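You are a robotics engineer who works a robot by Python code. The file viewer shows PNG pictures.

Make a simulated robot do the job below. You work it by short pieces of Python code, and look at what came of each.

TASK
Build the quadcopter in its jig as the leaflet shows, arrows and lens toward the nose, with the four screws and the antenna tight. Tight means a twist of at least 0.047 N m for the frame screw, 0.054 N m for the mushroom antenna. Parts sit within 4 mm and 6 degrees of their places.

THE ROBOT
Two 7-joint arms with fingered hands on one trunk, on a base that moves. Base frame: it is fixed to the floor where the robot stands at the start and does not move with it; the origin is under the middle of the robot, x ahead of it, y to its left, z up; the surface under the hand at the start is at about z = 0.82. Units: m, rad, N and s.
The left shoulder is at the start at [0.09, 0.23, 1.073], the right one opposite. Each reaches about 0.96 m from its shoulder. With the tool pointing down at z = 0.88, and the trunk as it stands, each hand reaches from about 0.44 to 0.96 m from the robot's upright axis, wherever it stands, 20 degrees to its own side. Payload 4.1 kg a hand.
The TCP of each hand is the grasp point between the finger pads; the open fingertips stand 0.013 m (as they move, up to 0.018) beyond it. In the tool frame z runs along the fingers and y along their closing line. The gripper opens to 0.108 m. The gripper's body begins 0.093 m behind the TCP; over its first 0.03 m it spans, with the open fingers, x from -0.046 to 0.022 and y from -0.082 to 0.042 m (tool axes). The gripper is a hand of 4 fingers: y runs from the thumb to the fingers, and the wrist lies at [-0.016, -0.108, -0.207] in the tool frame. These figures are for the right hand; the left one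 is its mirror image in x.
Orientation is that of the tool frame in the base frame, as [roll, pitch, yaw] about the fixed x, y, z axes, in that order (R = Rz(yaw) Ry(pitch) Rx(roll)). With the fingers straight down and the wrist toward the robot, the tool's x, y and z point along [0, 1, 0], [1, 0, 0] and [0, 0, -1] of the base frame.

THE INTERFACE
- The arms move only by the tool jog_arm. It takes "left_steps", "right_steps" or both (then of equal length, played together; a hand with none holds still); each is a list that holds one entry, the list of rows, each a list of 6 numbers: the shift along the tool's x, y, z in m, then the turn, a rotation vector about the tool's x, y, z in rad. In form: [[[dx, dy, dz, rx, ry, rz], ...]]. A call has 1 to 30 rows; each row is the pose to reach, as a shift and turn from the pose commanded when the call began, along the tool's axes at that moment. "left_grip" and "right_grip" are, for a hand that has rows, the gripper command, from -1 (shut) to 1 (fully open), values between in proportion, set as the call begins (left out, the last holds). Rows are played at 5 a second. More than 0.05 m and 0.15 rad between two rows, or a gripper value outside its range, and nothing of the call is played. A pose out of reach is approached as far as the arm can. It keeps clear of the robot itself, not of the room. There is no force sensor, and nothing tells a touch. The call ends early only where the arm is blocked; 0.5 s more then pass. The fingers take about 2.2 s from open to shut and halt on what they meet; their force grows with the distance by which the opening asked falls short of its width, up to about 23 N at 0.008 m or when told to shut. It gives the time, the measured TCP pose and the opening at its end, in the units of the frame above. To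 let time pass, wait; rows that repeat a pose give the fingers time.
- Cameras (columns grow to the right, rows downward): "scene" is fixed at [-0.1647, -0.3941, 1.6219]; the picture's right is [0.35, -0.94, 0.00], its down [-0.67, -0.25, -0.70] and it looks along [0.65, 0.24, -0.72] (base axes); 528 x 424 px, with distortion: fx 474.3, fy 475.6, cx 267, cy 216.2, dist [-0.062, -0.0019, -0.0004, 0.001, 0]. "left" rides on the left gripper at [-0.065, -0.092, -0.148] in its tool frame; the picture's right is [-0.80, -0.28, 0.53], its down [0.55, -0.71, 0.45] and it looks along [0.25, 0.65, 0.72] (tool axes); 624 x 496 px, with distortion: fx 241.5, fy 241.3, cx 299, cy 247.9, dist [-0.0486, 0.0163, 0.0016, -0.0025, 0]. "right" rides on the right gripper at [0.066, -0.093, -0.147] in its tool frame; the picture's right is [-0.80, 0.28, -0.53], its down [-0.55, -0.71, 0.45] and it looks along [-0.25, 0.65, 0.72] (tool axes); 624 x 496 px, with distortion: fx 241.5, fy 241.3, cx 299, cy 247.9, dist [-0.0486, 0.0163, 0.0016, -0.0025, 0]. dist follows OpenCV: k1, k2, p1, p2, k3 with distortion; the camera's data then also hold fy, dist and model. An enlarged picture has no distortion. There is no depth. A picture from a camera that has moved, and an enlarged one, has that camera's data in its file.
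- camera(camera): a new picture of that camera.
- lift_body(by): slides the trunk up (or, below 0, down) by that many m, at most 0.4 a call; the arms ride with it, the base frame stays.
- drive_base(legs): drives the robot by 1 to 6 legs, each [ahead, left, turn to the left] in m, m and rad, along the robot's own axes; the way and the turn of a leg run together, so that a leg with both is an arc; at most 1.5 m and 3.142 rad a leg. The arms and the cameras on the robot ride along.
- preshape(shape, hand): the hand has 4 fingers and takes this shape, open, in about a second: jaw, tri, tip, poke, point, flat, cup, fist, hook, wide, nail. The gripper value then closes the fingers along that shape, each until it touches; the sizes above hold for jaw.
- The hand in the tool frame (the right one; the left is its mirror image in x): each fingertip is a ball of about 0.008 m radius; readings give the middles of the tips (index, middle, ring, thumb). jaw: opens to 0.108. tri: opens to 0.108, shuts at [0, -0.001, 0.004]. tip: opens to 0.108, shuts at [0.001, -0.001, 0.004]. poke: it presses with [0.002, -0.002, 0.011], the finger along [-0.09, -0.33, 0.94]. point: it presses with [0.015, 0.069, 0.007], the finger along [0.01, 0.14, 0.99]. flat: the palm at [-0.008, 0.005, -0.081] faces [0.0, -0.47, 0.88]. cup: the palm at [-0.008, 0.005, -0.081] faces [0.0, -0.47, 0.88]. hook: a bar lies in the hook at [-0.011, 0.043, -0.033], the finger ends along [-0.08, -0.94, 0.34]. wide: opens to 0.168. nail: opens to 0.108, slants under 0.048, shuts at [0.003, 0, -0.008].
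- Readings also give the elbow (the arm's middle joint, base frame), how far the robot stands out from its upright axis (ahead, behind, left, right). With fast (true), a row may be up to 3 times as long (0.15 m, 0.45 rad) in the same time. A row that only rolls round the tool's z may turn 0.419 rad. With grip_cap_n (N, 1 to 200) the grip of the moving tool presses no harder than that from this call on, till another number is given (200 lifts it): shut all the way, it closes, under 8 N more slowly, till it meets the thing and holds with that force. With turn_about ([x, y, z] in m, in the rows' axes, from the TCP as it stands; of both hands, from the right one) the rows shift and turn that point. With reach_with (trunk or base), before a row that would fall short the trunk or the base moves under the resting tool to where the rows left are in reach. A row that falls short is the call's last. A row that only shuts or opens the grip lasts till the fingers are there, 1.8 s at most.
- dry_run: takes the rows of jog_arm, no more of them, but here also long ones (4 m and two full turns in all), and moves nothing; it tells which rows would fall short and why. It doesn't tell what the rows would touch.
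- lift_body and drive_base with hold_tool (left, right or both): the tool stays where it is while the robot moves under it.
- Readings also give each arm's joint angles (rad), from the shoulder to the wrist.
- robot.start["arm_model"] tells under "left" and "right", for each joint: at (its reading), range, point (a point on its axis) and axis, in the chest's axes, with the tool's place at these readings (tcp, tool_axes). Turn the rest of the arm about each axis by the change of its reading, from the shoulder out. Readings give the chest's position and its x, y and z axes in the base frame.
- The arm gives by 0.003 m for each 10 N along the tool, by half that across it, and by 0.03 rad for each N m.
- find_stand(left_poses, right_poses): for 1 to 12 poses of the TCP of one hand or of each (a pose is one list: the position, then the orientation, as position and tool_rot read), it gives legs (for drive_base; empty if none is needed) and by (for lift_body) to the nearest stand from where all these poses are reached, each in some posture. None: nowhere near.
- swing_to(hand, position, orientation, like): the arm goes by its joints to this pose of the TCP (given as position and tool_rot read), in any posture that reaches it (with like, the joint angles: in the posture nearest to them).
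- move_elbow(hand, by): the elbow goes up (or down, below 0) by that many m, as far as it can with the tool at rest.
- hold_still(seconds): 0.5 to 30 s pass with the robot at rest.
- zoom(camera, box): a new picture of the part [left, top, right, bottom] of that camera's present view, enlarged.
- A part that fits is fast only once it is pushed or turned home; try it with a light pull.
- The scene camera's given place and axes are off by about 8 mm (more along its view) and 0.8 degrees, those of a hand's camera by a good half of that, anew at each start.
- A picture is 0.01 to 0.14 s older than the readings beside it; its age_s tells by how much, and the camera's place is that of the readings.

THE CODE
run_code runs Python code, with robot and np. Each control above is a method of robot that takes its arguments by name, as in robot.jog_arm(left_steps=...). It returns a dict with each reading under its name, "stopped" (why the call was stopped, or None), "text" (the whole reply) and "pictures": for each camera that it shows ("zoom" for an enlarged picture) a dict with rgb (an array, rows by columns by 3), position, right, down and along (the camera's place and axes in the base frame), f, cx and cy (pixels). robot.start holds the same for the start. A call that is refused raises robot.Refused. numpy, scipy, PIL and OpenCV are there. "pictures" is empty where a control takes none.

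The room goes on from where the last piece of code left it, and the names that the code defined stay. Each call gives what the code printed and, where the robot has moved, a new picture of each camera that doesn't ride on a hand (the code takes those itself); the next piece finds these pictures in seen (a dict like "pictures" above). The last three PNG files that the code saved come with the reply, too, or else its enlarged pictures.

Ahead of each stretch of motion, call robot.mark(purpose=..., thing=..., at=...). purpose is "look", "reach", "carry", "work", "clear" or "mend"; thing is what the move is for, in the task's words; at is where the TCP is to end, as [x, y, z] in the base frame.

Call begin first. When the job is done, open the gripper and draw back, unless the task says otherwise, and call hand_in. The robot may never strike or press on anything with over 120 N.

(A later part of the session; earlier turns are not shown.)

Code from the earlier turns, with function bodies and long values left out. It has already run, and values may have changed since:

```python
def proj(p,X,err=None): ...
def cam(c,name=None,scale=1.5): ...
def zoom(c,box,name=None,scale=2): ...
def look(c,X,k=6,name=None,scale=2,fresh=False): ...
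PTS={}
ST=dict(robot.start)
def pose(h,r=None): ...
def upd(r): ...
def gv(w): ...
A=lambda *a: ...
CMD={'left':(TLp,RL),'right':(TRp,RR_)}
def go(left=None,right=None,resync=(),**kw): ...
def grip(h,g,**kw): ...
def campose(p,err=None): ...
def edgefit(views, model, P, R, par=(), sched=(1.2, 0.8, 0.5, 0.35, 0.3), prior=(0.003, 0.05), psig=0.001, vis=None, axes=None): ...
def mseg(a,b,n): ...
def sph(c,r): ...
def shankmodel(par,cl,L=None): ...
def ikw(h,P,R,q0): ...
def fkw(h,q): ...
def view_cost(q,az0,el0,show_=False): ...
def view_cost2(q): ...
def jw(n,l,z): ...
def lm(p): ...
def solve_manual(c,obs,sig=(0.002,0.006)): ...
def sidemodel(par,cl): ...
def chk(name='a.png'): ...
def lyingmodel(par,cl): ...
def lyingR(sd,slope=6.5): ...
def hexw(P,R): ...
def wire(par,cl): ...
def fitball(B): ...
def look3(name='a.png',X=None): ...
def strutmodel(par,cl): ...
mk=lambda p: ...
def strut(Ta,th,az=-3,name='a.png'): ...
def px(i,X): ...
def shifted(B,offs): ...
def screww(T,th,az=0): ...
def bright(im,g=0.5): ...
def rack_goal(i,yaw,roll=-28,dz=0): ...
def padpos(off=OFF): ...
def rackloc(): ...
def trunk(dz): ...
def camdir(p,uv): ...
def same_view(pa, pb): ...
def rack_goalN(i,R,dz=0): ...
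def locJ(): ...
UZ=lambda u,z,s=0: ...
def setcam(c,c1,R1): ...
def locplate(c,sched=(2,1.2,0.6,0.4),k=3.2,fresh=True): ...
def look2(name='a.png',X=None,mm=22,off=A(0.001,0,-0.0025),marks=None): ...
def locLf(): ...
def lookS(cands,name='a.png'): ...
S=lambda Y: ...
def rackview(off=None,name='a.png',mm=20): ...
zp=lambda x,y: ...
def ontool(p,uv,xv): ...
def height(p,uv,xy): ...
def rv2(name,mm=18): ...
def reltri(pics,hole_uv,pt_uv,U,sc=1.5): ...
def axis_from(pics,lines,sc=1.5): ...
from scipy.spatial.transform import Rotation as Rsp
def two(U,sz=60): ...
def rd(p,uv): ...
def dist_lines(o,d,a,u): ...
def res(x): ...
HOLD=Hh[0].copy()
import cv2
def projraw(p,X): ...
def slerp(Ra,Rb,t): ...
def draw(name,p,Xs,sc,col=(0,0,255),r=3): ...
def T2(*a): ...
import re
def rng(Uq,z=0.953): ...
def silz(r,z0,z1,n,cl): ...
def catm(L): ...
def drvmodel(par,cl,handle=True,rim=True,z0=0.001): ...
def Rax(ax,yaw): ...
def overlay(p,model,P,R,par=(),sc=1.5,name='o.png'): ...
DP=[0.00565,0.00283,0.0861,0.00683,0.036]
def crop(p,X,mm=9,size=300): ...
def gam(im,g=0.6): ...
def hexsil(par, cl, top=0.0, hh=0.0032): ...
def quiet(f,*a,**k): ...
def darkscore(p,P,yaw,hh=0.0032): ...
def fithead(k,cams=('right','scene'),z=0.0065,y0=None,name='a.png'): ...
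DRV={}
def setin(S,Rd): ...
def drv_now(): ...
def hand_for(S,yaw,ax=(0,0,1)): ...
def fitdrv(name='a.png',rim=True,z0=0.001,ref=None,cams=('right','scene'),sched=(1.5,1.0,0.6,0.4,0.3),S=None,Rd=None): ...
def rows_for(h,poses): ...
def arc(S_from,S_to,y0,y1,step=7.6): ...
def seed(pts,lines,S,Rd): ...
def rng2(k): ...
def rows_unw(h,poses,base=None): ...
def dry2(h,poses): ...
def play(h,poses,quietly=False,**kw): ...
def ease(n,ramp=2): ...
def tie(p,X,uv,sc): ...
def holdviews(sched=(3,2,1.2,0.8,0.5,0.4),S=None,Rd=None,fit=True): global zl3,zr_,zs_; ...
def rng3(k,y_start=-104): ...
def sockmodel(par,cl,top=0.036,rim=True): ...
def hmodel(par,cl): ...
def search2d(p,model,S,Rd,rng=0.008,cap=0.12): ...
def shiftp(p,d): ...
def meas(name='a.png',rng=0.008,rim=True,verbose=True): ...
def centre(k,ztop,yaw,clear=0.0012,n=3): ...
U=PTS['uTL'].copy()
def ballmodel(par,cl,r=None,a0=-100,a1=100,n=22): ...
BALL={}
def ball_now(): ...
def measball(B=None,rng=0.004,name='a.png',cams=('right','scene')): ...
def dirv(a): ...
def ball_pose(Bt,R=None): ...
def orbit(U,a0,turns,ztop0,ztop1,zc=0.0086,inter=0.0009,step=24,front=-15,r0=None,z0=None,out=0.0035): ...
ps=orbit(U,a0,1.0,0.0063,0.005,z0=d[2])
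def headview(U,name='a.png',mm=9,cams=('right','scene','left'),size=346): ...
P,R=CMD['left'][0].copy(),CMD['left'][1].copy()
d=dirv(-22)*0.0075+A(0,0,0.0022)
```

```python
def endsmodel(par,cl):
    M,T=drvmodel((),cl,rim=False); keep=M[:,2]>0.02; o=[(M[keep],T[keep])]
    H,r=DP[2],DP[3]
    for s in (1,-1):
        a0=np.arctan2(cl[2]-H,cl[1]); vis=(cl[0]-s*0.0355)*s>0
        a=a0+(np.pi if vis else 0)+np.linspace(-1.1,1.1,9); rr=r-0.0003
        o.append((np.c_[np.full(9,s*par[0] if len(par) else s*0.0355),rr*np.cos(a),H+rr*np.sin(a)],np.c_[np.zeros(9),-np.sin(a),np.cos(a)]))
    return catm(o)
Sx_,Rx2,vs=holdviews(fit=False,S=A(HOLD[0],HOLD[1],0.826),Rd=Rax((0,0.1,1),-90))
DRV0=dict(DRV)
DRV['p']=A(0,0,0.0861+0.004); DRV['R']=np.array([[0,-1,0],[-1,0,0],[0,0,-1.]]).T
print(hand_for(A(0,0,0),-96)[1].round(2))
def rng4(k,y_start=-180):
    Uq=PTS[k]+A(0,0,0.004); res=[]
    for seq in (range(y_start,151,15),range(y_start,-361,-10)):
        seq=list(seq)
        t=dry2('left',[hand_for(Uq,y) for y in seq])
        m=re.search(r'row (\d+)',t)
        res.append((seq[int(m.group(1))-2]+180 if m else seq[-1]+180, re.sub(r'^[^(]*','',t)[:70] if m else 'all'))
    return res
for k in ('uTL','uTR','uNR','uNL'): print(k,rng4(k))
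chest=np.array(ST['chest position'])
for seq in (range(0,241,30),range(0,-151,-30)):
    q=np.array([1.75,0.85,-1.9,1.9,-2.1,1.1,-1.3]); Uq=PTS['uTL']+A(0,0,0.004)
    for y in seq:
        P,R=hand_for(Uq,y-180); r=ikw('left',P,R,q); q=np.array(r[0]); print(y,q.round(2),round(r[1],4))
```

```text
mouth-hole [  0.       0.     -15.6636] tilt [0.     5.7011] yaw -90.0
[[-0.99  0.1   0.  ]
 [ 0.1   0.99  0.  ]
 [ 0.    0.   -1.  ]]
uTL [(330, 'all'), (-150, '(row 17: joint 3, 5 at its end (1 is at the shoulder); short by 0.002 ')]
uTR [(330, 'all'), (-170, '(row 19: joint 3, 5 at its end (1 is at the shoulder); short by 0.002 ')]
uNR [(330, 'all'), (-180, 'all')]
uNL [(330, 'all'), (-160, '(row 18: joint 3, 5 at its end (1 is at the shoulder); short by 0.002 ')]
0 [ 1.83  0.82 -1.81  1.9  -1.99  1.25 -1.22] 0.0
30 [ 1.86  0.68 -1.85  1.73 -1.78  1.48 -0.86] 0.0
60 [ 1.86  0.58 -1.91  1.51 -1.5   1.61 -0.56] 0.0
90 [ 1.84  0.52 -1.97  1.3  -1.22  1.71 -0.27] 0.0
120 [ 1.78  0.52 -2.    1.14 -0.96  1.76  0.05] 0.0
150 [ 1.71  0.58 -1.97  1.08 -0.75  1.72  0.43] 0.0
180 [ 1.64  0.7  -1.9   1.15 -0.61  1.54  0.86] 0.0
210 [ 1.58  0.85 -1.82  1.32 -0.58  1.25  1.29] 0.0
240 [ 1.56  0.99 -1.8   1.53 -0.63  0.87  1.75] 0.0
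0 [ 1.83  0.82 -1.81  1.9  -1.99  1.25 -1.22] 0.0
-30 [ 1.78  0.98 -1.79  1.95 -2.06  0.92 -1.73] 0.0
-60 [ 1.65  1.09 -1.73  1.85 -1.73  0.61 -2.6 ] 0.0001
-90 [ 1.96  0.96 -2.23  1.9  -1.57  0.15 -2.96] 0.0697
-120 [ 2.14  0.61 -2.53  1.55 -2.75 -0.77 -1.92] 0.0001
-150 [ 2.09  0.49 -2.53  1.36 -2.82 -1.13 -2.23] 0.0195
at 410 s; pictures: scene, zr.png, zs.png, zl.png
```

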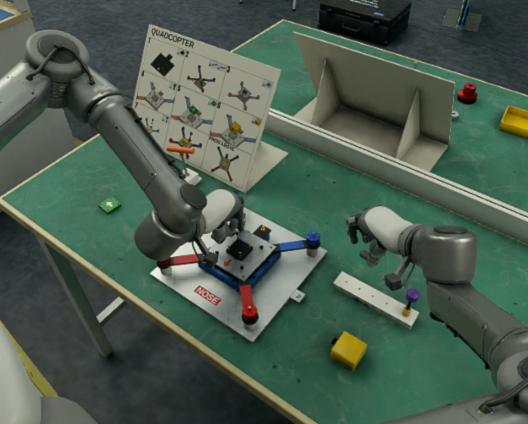

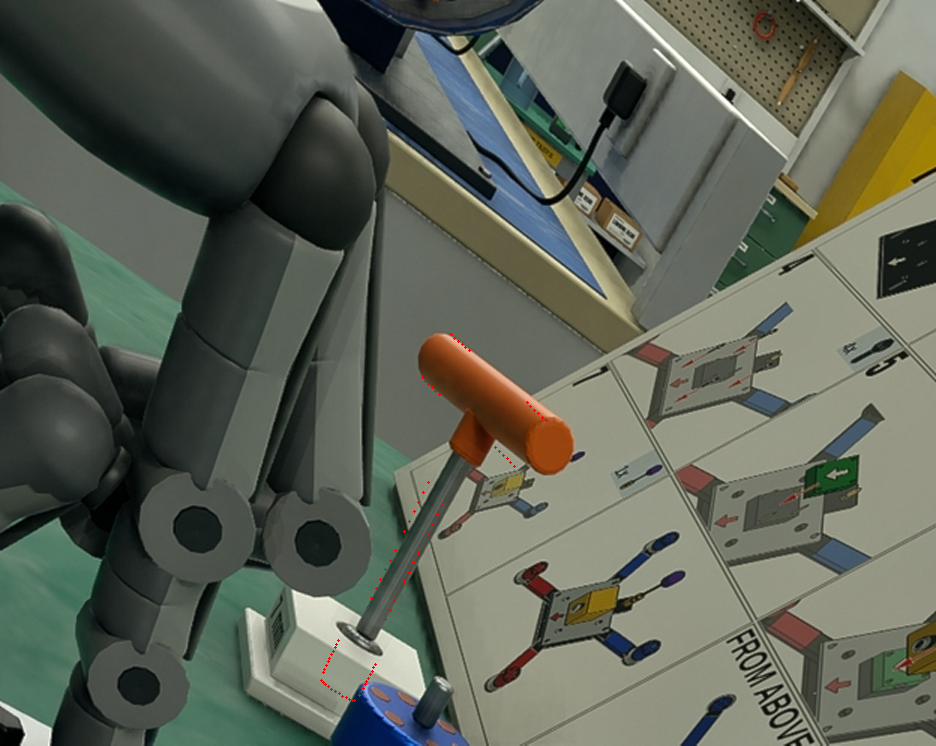

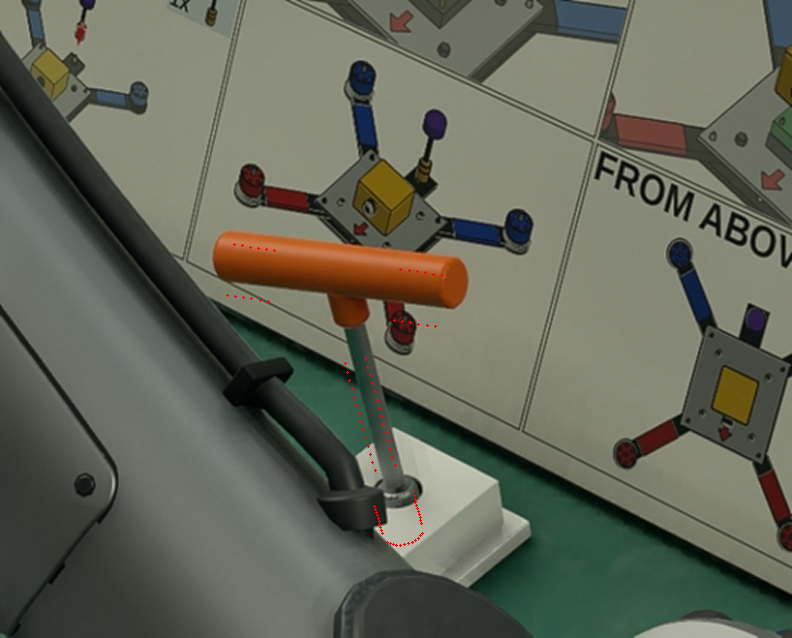

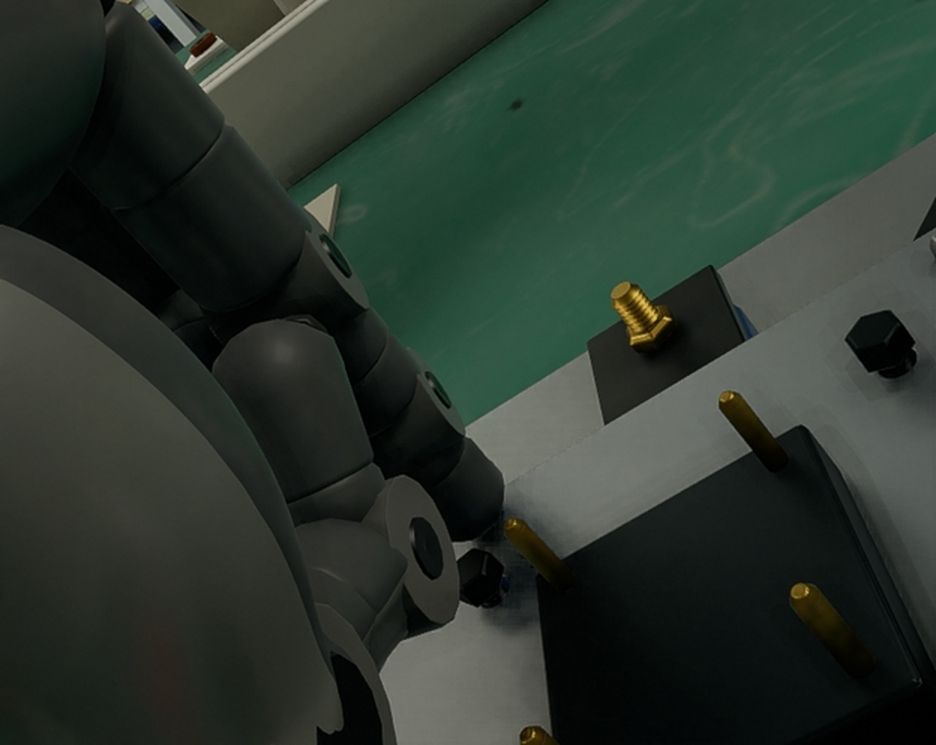

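```python
ar,as_=vs
Sx_,Rx2=seed([(ar,1.5,(550,445),(0.0355,0,0.0861)),(as_,1.5,(454,283),(0.0355,0,0.0861))],
 [(ar,1.5,(368,633),(0,0,0),(0,0,1)),(as_,1.5,(394,485),(0,0,0),(0,0,1)),(ar,1.5,(463,462),(0,0,0),(0,0,1)),(as_,1.5,(354,330),(0,0,0),(0,0,1)),(as_,1.5,(228,258),(0,0,0.0861),(1,0,0)),(ar,1.5,(441,357),(0,0,0.0861),(1,0,0))],A(HOLD[0],HOLD[1],0.828),Rax((0,0.1,1),-90))
Sx_,Rx2,par=edgefit(vs,endsmodel,Sx_,Rx2,par=[0.0355],sched=(1.2,0.8,0.5,0.4),prior=(0.003,0.05))
print((Sx_-HOLD)*1000,np.degrees(Rx2[:2,2]),par)
cv2.imwrite('a.png',np.hstack([cv2.resize(overlay(v,endsmodel,Sx_,Rx2,par=par,sc=1,name=None),(519,413)) for v in (ar,as_)]))
HC_=Sx_+Rx2[:,2]*0.0861
Rg=Rx2@DRV['R'].T; print(HC_,Rg.round(3))
PGe=HC_+Rx2[:,2]*0.004-A(0,0,0.001)
P,R=CMD['left'][0].copy(),CMD['left'][1].copy()
Pm_=A(0.53,0.01,0.975); Rm_=slerp(R,Rg,0.45)
wl=[(P+A(0.001,0,0.03),R,0.03),(A(0.48,-0.06,0.95),slerp(R,Rg,0.2),0.04),(Pm_,Rm_,0.04)]
go(left=wl+[(PGe+Rx2[:,2]*0.06,Rg),(PGe,Rg)],test=True)
```

```text
[ 0.5 -0.2  0.3 -0.4  0.1 -0.4  0.  -0.1  0.1  0.2  0.1 -0.1]
 fit: [('right', 53, 0.26), ('scene', 70, 0.06)] P [0.6028 0.1117 0.8288] ypr [-92.81  -9.97  -6.12] [36.36]
[ -4.8548  -4.9198 -12.8983] [6.584  9.5511] [0.0364]
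[0.6127 0.1261 0.9131] [[-0.992  0.048 -0.115]
 [ 0.067  0.984 -0.167]
 [ 0.105 -0.173 -0.979]]
21 rows: ['every row is in reach']
at 410 s; pictures: scene, a.png
```

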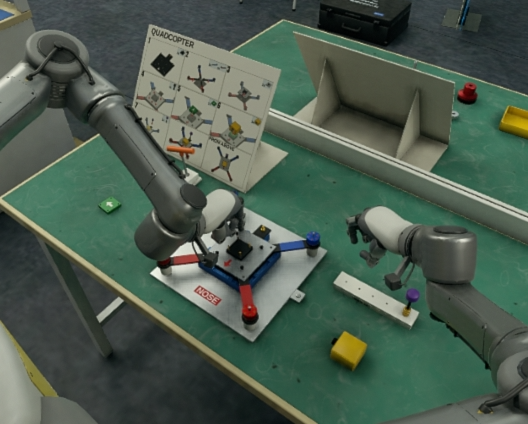

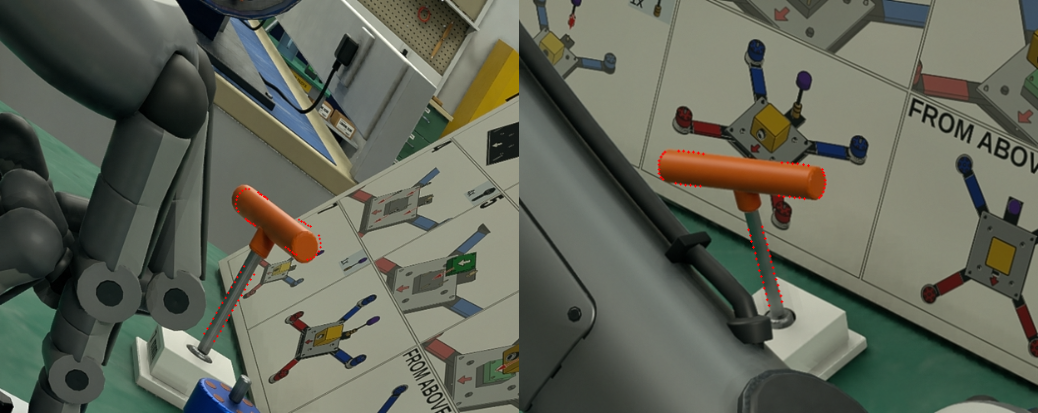

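```python
sc_=cam('scene'); rr_=cam('right')
c1=T2((sc_,(281,70),1),(rr_,(591,172),1.5)); c2=T2((sc_,(149,25),1),(rr_,(487,115),1.5)); c3=T2((sc_,(243,193),1),(rr_,(390,284),1.5))
print(c1,c2,c3)
nL=np.cross(c2[0]-c1[0],c3[0]-c1[0]); nL/=np.linalg.norm(nL); nL*=-np.sign(nL[0]); print(nL)
for off in ((-0.065,-0.092,-0.148),(-0.016,-0.108,-0.207),(-0.025,0.06,0),(-0.025,-0.06,0),(-0.025,0.04,-0.1)):
    X=PGe+Rg@np.array(off); print(X.round(3),round((X-c3[0])@nL,3))
```

```text
(array([ 0.7466, -0.0756,  1.0876]), array([3.88, 3.88])) (array([0.8675, 0.3283, 1.0835]), array([1.15, 1.15])) (array([ 0.6191, -0.0297,  0.8182]), array([2.28, 2.28]))
[-0.8548  0.2604  0.4489]
[0.69  0.057 1.07 ] 0.075
[0.648 0.054 1.136] 0.14
[0.641 0.184 0.903] 0.075
[0.635 0.066 0.924] 0.059
[0.651 0.181 1.004] 0.111
at 410 s; pictures: none, as the robot has not moved
```

```python
robot.mark(purpose='reach',thing='7 mm nut driver',at=[float(v) for v in PGe])
go(left=wl)
r=robot.preshape(shape='tip',hand='left'); upd(r)
go(left=[(PGe+Rx2[:,2]*0.06+A(-0.015,-0.02,0),slerp(Rm_,Rg,0.8),0.04),(PGe+Rx2[:,2]*0.042,Rg,0.03),(PGe+Rx2[:,2]*0.018,Rg,0.015)],lg=gv(0.086))
print(ST['left_fingertips'])
Sx_,Rx2,vs=holdviews(fit=False,S=Sx_,Rd=Rx2)
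zl3=zoom('left',[170,150,470,388],'zl.png',scale=1.5)
```

```text
err mm [0.9 2.  0.3] mrad [4.  3.9 5.8] | left t 412.5 [0.5309 0.012  0.9753] yaw 31.98 z [ 0.1661 -0.0056 -0.9861] w 0.0001 q [ 1.56  0.99 -1.5   1.84 -2.17  1.68 -1.02] el [0.3885, 0.2882, 1.2772]
 err mm [1.3199 0.7431 2.6735] mrad [2.4 0.7 3.7] | left t 417.0 [0.6165 0.1305 0.9363] yaw 87.41 z [-0.1149 -0.1648 -0.9796] w 0.0882 q [ 1.39  0.97 -1.4   1.07 -1.76  1.8  -0.96] el [0.389, 0.2963, 1.2207]
[[-0.0007, 0.0502, 0.0048], [0.01, -0.0044, -0.0514], [0.0275, -0.008, -0.0594], [0.0058, -0.0503, 0.0033]]
mouth-hole [ -4.8548  -4.9198 -12.8983] tilt [6.584  9.5511] yaw -92.80818984437698
at 417 s; pictures: scene, zr.png, zs.png, zl.png
```

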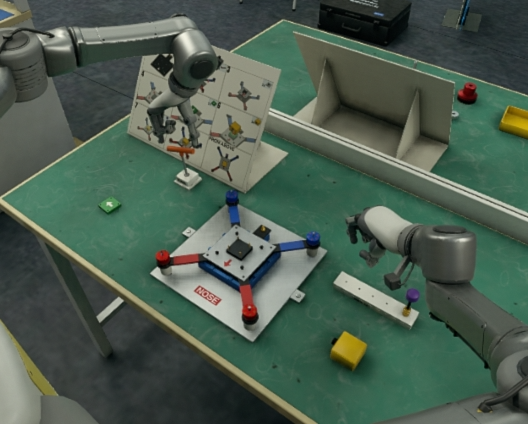

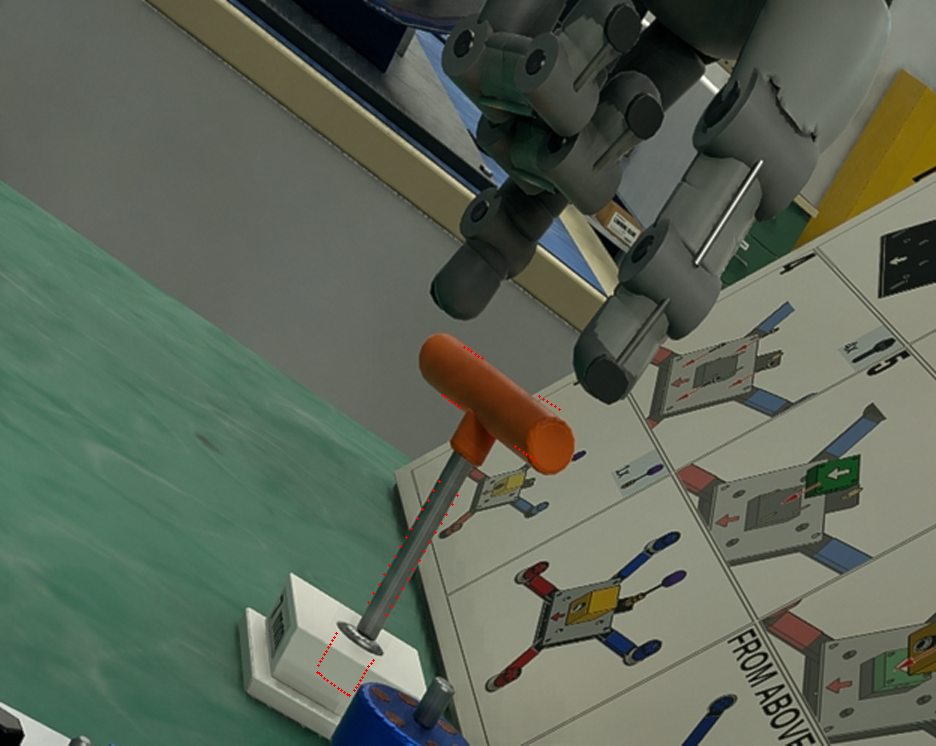

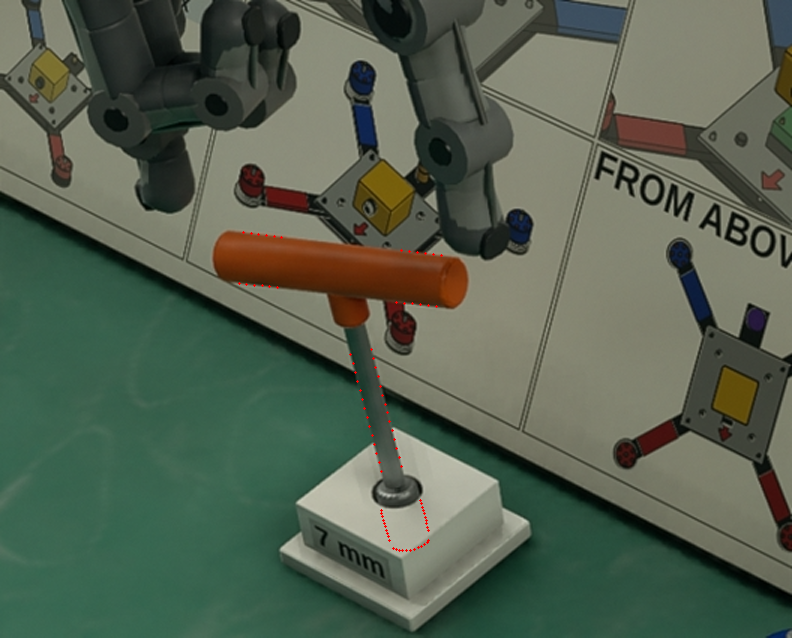

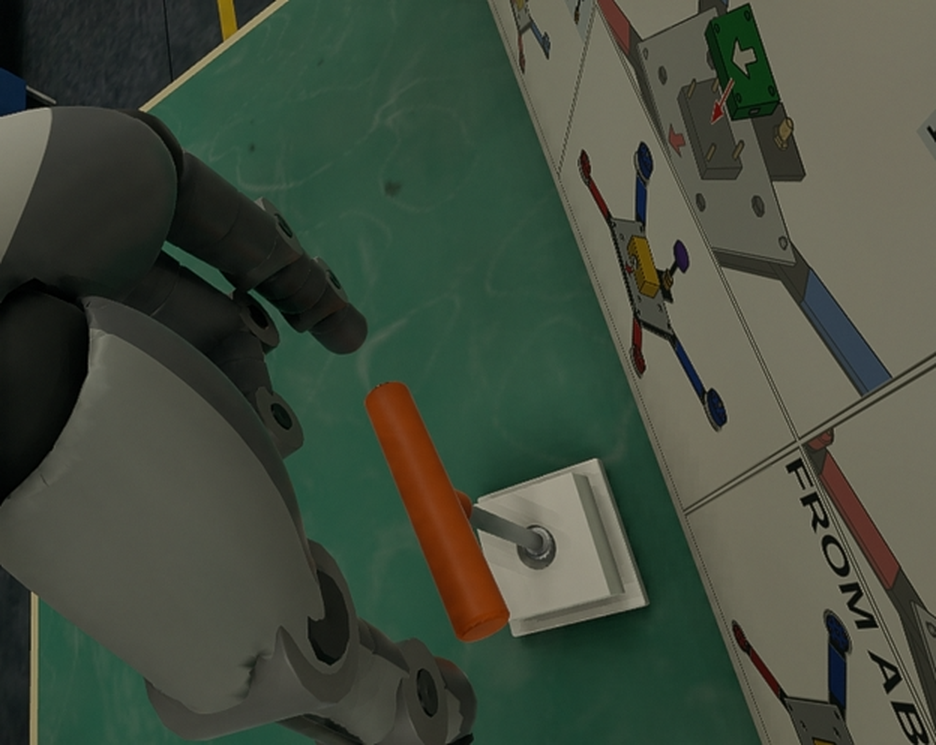

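```python
ar=tie(vs[0],HOLD,(360,637),1.5); as_=tie(vs[1],HOLD,(397,491),1.5); al=tie(zl3,HOLD,(537,547),1.5)
Sx_,Rx2=seed([(ar,1.5,(550,445),(0.0355,0,0.0861)),(as_,1.5,(454,283),(0.0355,0,0.0861))],
 [(ar,1.5,(368,633),(0,0,0),(0,0,1)),(as_,1.5,(394,485),(0,0,0),(0,0,1)),(ar,1.5,(463,462),(0,0,0),(0,0,1)),(as_,1.5,(354,330),(0,0,0),(0,0,1)),(as_,1.5,(228,258),(0,0,0.0861),(1,0,0)),(ar,1.5,(441,357),(0,0,0.0861),(1,0,0)),
  (al,1.5,(388,400),(0,0,0.0861),(1,0,0)),(al,1.5,(482,620),(0,0,0.0861),(1,0,0)),(al,1.5,(535,543),(0,0,0),(0,0,1)),(al,1.5,(478,518),(0,0,0),(0,0,1))],Sx_,Rx2)
print((Sx_-HOLD)*1000,np.degrees(Rx2[:2,2]))
Sx_,Rx2,par=edgefit([ar,as_,al],endsmodel,Sx_,Rx2,par=[0.036],sched=(1.0,0.7,0.5,0.4),prior=(0.003,0.05))
print((Sx_-HOLD)*1000,np.degrees(Rx2[:2,2]),par)
HC_=Sx_+Rx2[:,2]*0.0861
ix=T2((ar,(463,289),1.5),(as_,(166,186),1.5),(al,(345,331),1.5)); th=T2((ar,(606,368),1.5),(as_,(470,228),1.5),(al,(448,699),1.5))
print(ix,th)
print('in driver frame',Rx2.T@(ix[0]-HC_)*1000,Rx2.T@(th[0]-HC_)*1000)
Pm,Rm=pose('left'); T_=np.array(ST['left_fingertips'])
print('by readings',Rx2.T@(Pm+Rm@T_[0]-HC_)*1000,Rx2.T@(Pm+Rm@T_[3]-HC_)*1000)
ims=[]
for v in (ar,as_,al):
    im=overlay(v,endsmodel,Sx_,Rx2,par=par,sc=1,name=None)
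    for X,r in ((ix[0],0.0072),(th[0],0.008)):
        uv=proj(v,X); k=v['f']/((X-campose(v)[0])@np.array(v['along'])); cv2.circle(im,(int(uv[0]),int(uv[1])),int(r*k),(0,255,255),1)
    ims.append(cv2.resize(im,(519,413)))
cv2.imwrite('a.png',np.vstack([np.hstack(ims[:2]),np.hstack([ims[2],ims[2]*0])]))
```

```text
tie [-3.3 -2.8] [359.8 636.8]
tie [0.8 0.7] [396.8 490.8]
tie [-3.   1.8] [536.8 546.8]
[ 0.1 -0.1 -0.   0.1 -0.   0.1  0.6 -0.6  0.7 -0.2  0.5 -0.4 -0.1 -0.  -0.4  0.1]
[  0.2301  -1.4725 -14.494 ] [3.8896 7.8965]
 fit: [('right', 68, 0.11), ('scene', 70, 0.17), ('left', 70, 0.07)] P [0.6078 0.1153 0.8272] ypr [-90.62  -7.86  -3.76] [35.64]
[  0.2249  -1.3255 -14.4761] [3.8406 7.782 ] [0.0356]
(array([0.6189, 0.1799, 0.9229]), array([0.26, 0.38, 0.39])) (array([0.6095, 0.081 , 0.9413]), array([0.6, 1.1, 1.3]))
in driver frame [-50.9747   3.5024  17.9838] [49.5973 -5.1014 22.162 ]
by readings [-50.1572   3.5355  17.9566] [49.9361 -6.5036 22.9866]
at 417 s; pictures: a.png
```

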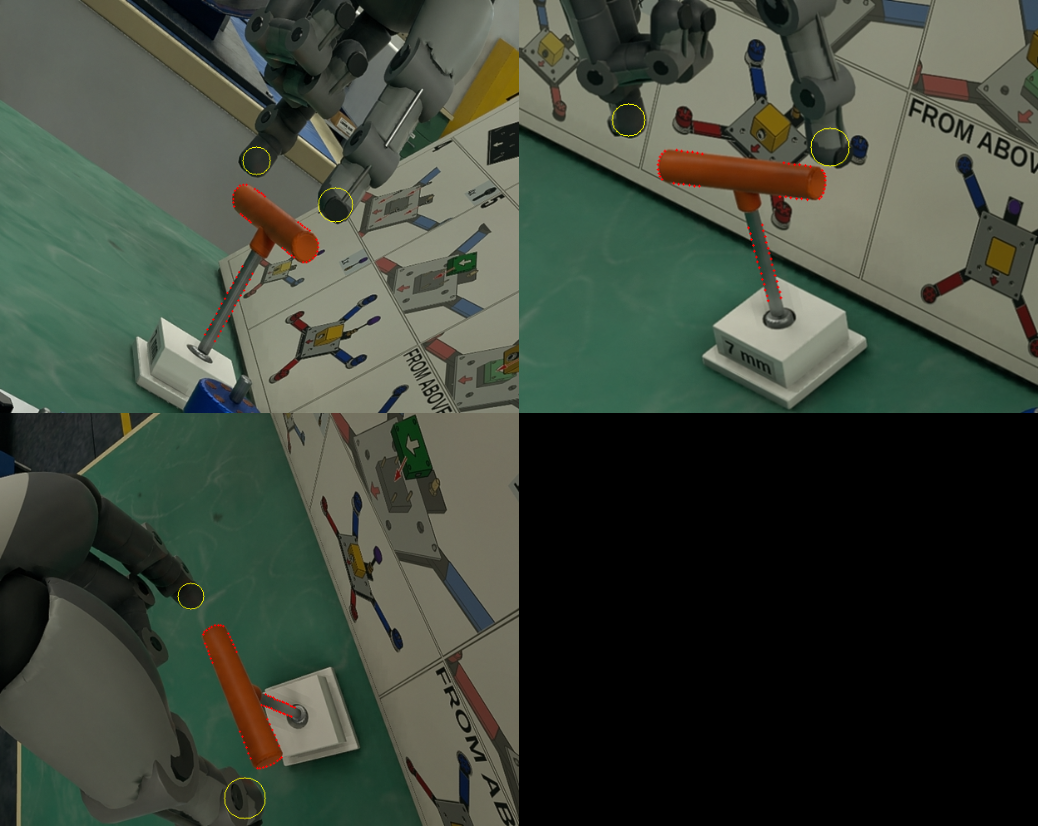

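```python
P,R=CMD['left'][0].copy(),CMD['left'][1].copy()
pi_=(ix[0]*0.6+0.4*(Pm+Rm@T_[0])); pt_=(th[0]*0.5+0.5*(Pm+Rm@T_[3]))
oi=R.T@(pi_-P)+A(0,-0.008,0); ot=R.T@(pt_-P)+A(-0.0014,0.008,-0.0002)
print(oi,ot)
xl=(ot-oi)/np.linalg.norm(ot-oi); zl=A(0,0,-1)-xl*(-xl[2]); zl/=np.linalg.norm(zl)
Fl=np.array([xl,np.cross(zl,xl),zl]).T
Rg=Rx2@Fl.T; Pg=HC_-Rx2[:,2]*0.001-Rg@((oi+ot)/2)
print((Pg-P)*1000,np.degrees(Rsp.from_matrix(Rg@R.T).as_rotvec()))
go(left=[(Pg+Rx2[:,2]*0.011,Rg,0.008,0.06),(Pg,Rg,0.006)])
Sx2,Rx3,vs=holdviews(fit=False,S=Sx_,Rd=Rx2)
zl3=zoom('left',[170,150,470,388],'zl.png',scale=1.5)
print(ST['left_fingertips'])
```

```text
[-0.0014  0.043   0.0018] [ 0.0025 -0.0418  0.0007]
[ -0.9999  -3.3268 -21.0677] [ 3.0136 -2.0393  5.1147]
 err mm [0.7198 0.9699 2.5413] mrad [0.8 2.3 1.1] | left t 418.5 [0.6149 0.1274 0.9151] yaw 92.09 z [-0.0691 -0.1223 -0.9901] w 0.0882 q [ 1.38  0.93 -1.42  1.05 -1.79  1.81 -0.84] el [0.3897, 0.2852, 1.2097]
mouth-hole [  0.2249  -1.3255 -14.4761] tilt [3.8406 7.782 ] yaw -90.61758102420245
[[-0.0007, 0.0502, 0.0048], [0.01, -0.0044, -0.0514], [0.0275, -0.008, -0.0594], [0.0058, -0.0503, 0.0033]]
at 419 s; pictures: scene, zr.png, zs.png, zl.png
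```

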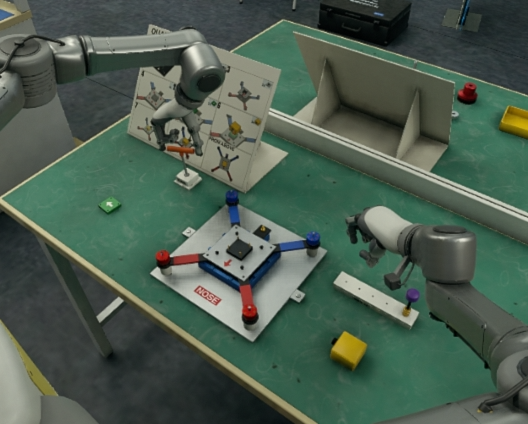

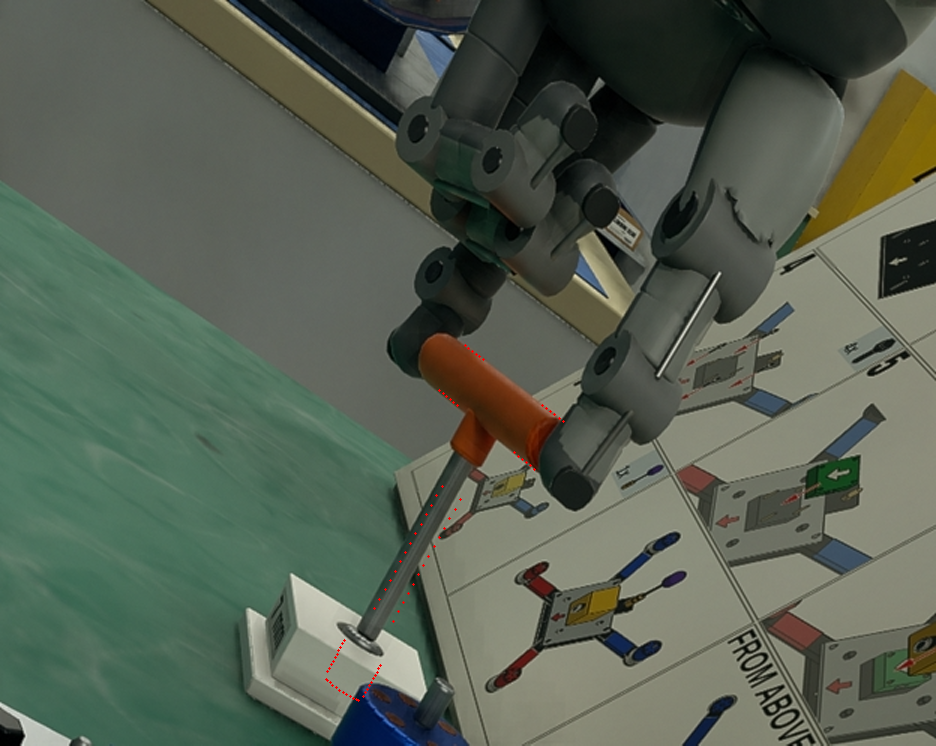

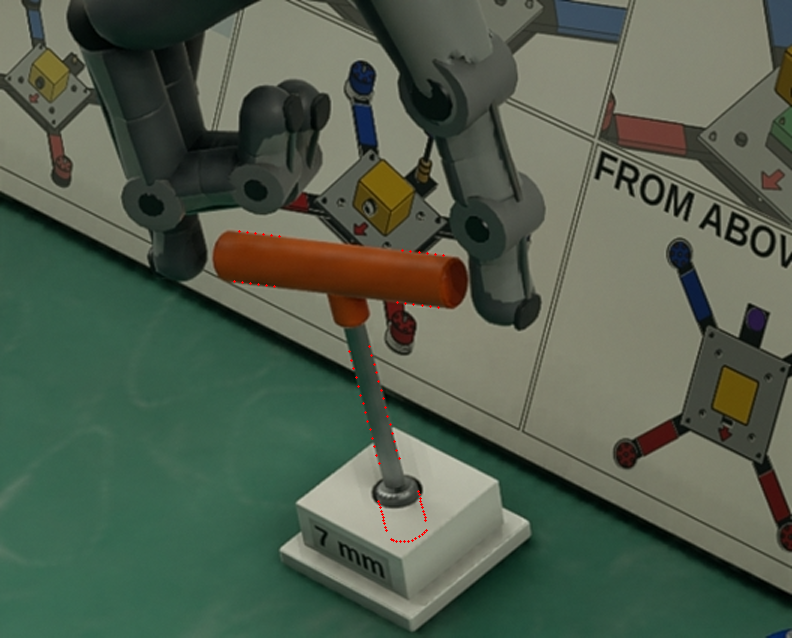

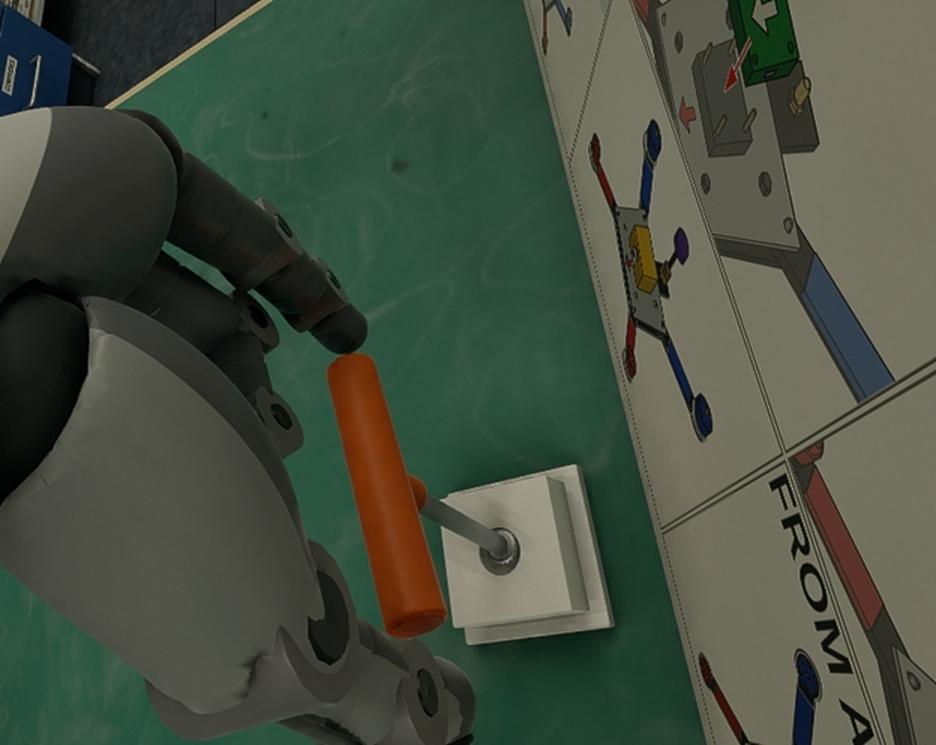

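```python
grip('left',gv(0.0675))
Sx2,Rx3,vs=holdviews(fit=False,S=Sx_,Rd=Rx2)
zl3=zoom('left',[170,150,470,388],'zl.png',scale=1.5)
```

```text
left t 419.8 [0.615  0.1271 0.9152] yaw 92.01 z [-0.0673 -0.1201 -0.9905] w 0.0686 q [ 1.38  0.93 -1.42  1.05 -1.79  1.81 -0.84] el [0.3897, 0.2852, 1.2097]
[[0.0, 0.041, 0.003], [0.0088, -0.0044, -0.0535], [0.0273, -0.0066, -0.0628], [0.0035, -0.0421, 0.0039]]
mouth-hole [  0.2249  -1.3255 -14.4761] tilt [3.8406 7.782 ] yaw -90.61758102420245
at 420 s; pictures: scene, zr.png, zs.png, zl.png
```

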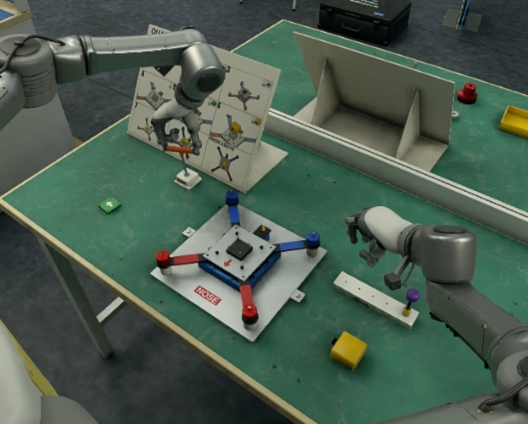

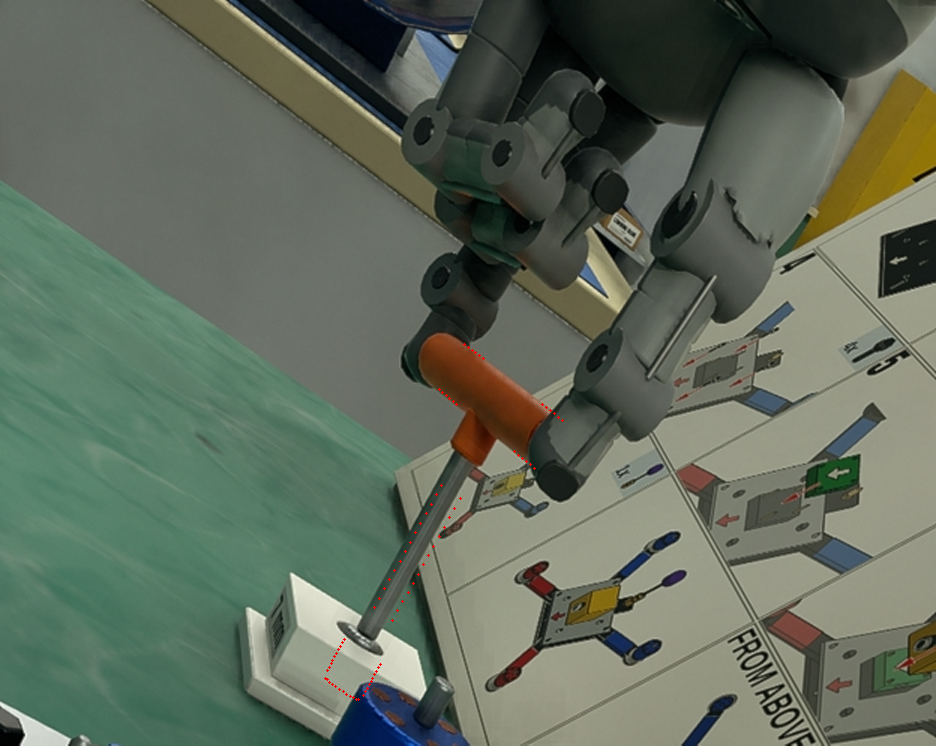

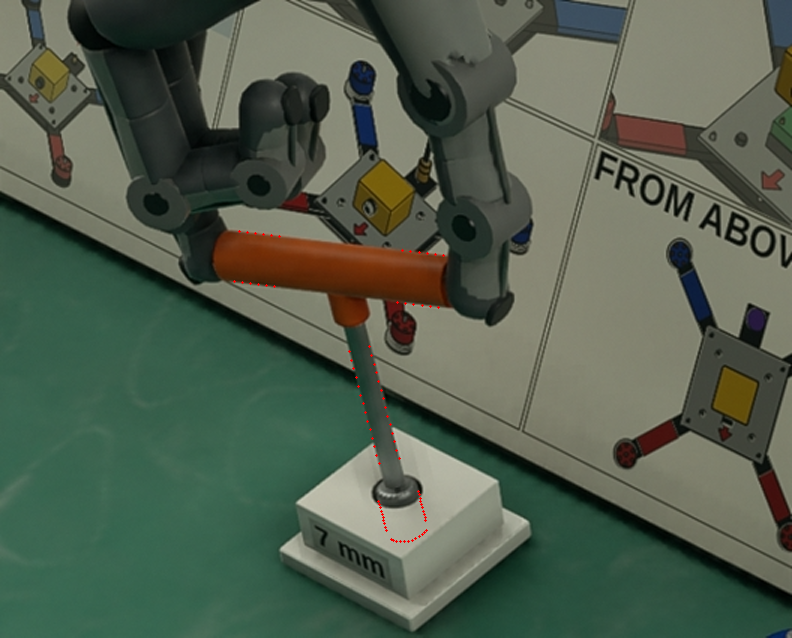

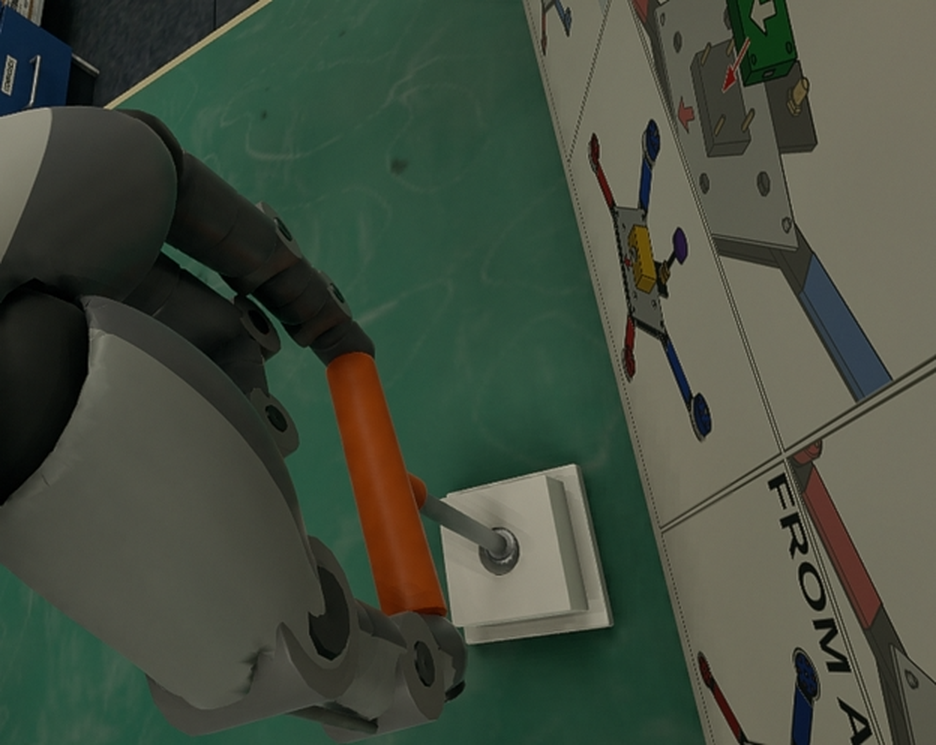

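```python
ZL0=zl3
setin(Sx_,Rx2); S_,Rd_=drv_now(); y0=np.degrees(np.arctan2(Rd_[1,0],Rd_[0,0]))
robot.mark(purpose='carry',thing='7 mm nut driver',at=[float(PTS['uTL'][0]),float(PTS['uTL'][1]),0.965])
ps=[]
for t in ease(7,1):
    u=min(1,t*2.2)
    Sp=S_+(A(HOLD[0],HOLD[1],S_[2])-S_)*u+A(0,0,0.036*t)
    ps.append(hand_for(Sp,y0+8*t*t,Rd_[:,2]*(1-u)+A(0,0,1)*u))
play('left',ps)
zl3=zoom('left',[170,150,470,388],'zl.png',scale=1.5)
def anag(a,b,name='a.png',k=1.5):
    a=a['rgb'].astype(float).mean(2); b=b['rgb'].astype(float).mean(2)
    im=gam(np.clip(np.dstack([a,b,b])*1.5,0,255).astype(np.uint8),0.8)
    cv2.imwrite(name,cv2.resize(np.ascontiguousarray(im[:,:,::-1]),None,fx=k,fy=k,interpolation=cv2.INTER_CUBIC))
anag(ZL0,zl3)
```

```text
t 421.7 err [1.3 1.9 1. ] [-0.3 -0.1  0. ] w 0.0715 q [ 1.52  0.87 -1.62  1.02 -1.69  1.88 -0.65] [[0.0002, 0.0411, 0.0052], [0.0089, -0.0035, -0.0626], [0.0273, -0.0051, -0.0706], [0.0035, -0.0421, 0.0039]]
at 422 s; pictures: scene, zl.png, a.png
```

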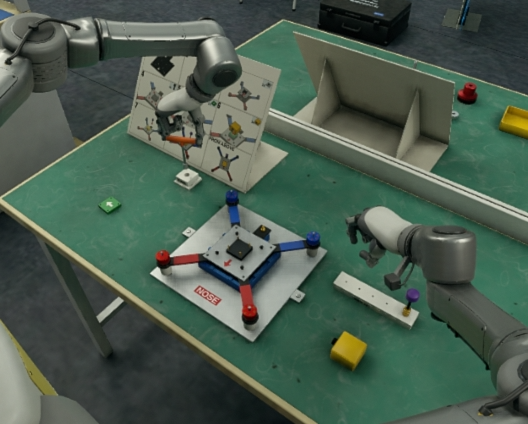

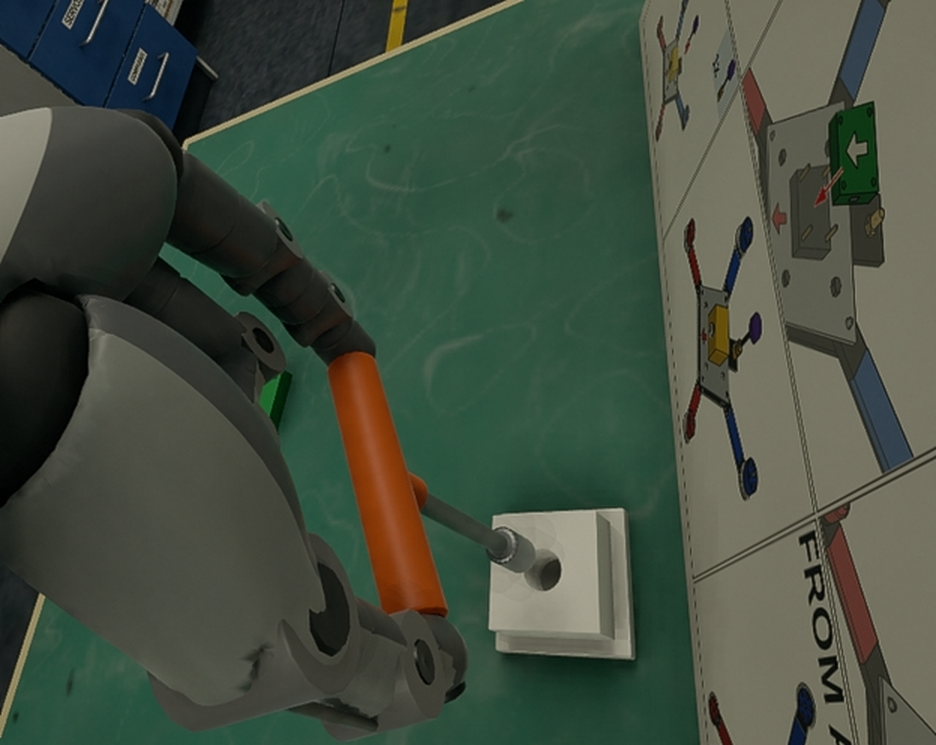

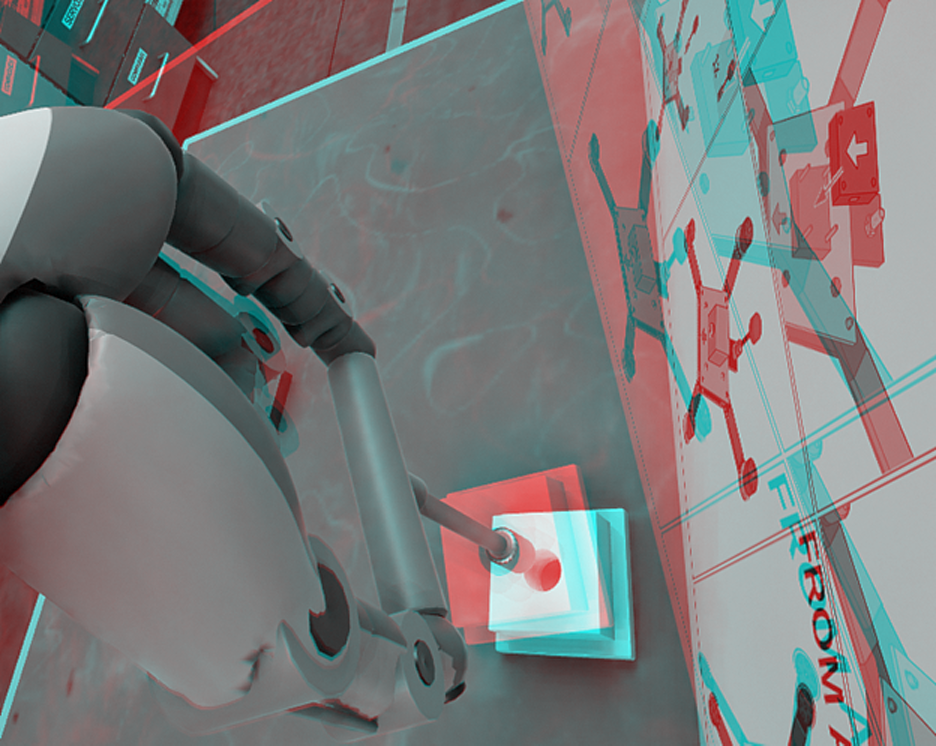

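```python
def hmodel(par,cl):
    H,r=DP[2],DP[3]; o=[]
    cy,cz=cl[1],cl[2]-H; aa=np.arctan2(cz,cy); b=np.arccos(r/np.hypot(cy,cz))
    for s in (1,-1):
        y,z=r*np.cos(aa+s*b),H+r*np.sin(aa+s*b); o.append(mseg(A(-0.032,y,z),A(0.028,y,z),14))
    return catm(o)
_sm=sockmodel
def sockmodel(par,cl,top=0.05,rim=True): return _sm(par,cl,top=top,rim=rim)
U=PTS['uTL'].copy(); HT=U+A(-0.0004,-0.0002,0.0064)
S_,Rd_=drv_now(); y0=np.degrees(np.arctan2(Rd_[1,0],Rd_[0,0]))
Send=HT+A(0,0,0.0045); ps=[]
for t in ease(18,2):
    u=np.clip((t-0.03)/0.82,0,1); u=u*u*(3-2*u)
    up=min(1,t/0.35); dn=np.clip((t-0.64)/0.36,0,1); dn=dn*dn*(3-2*dn)
    Sp=S_+(Send-S_)*u; Sp[2]=S_[2]+(0.915-S_[2])*up*(2-up)+(Send[2]-0.915)*dn
    ps.append(hand_for(Sp,y0+(54.5-y0)*t))
print(dry2('left',ps))
play('left',ps,fast=True)
S0,Rd,yw=meas(rng=0.008)
zl3=zoom('left',[170,150,470,388]); anag(ZL0,zl3,'b.png')
```

```text
every row is in reach
 t 425.8 err [ 1.2 -0.7  2. ] [ 0.2 -0.1 -0.2] w 0.069 q [ 1.61  1.   -1.86  1.53 -0.56  0.88  1.66] [[-0.0001, 0.0414, 0.0035], [0.0088, -0.0024, -0.0612], [0.0271, -0.0057, -0.0687], [0.0035, -0.0421, 0.0039]]
score 0.99 0.94 0.84 gap 0.5 | mouth-hole [ 0.62 -1.93 13.25] tilt [-0.7 -0.3] yaw 54.5 (pred 54.5) | in hand mouth [ 1.1  0.9 86. ] x [ 0.051 -0.999 -0.02 ]
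at 426 s; pictures: scene, a.png, b.png
```

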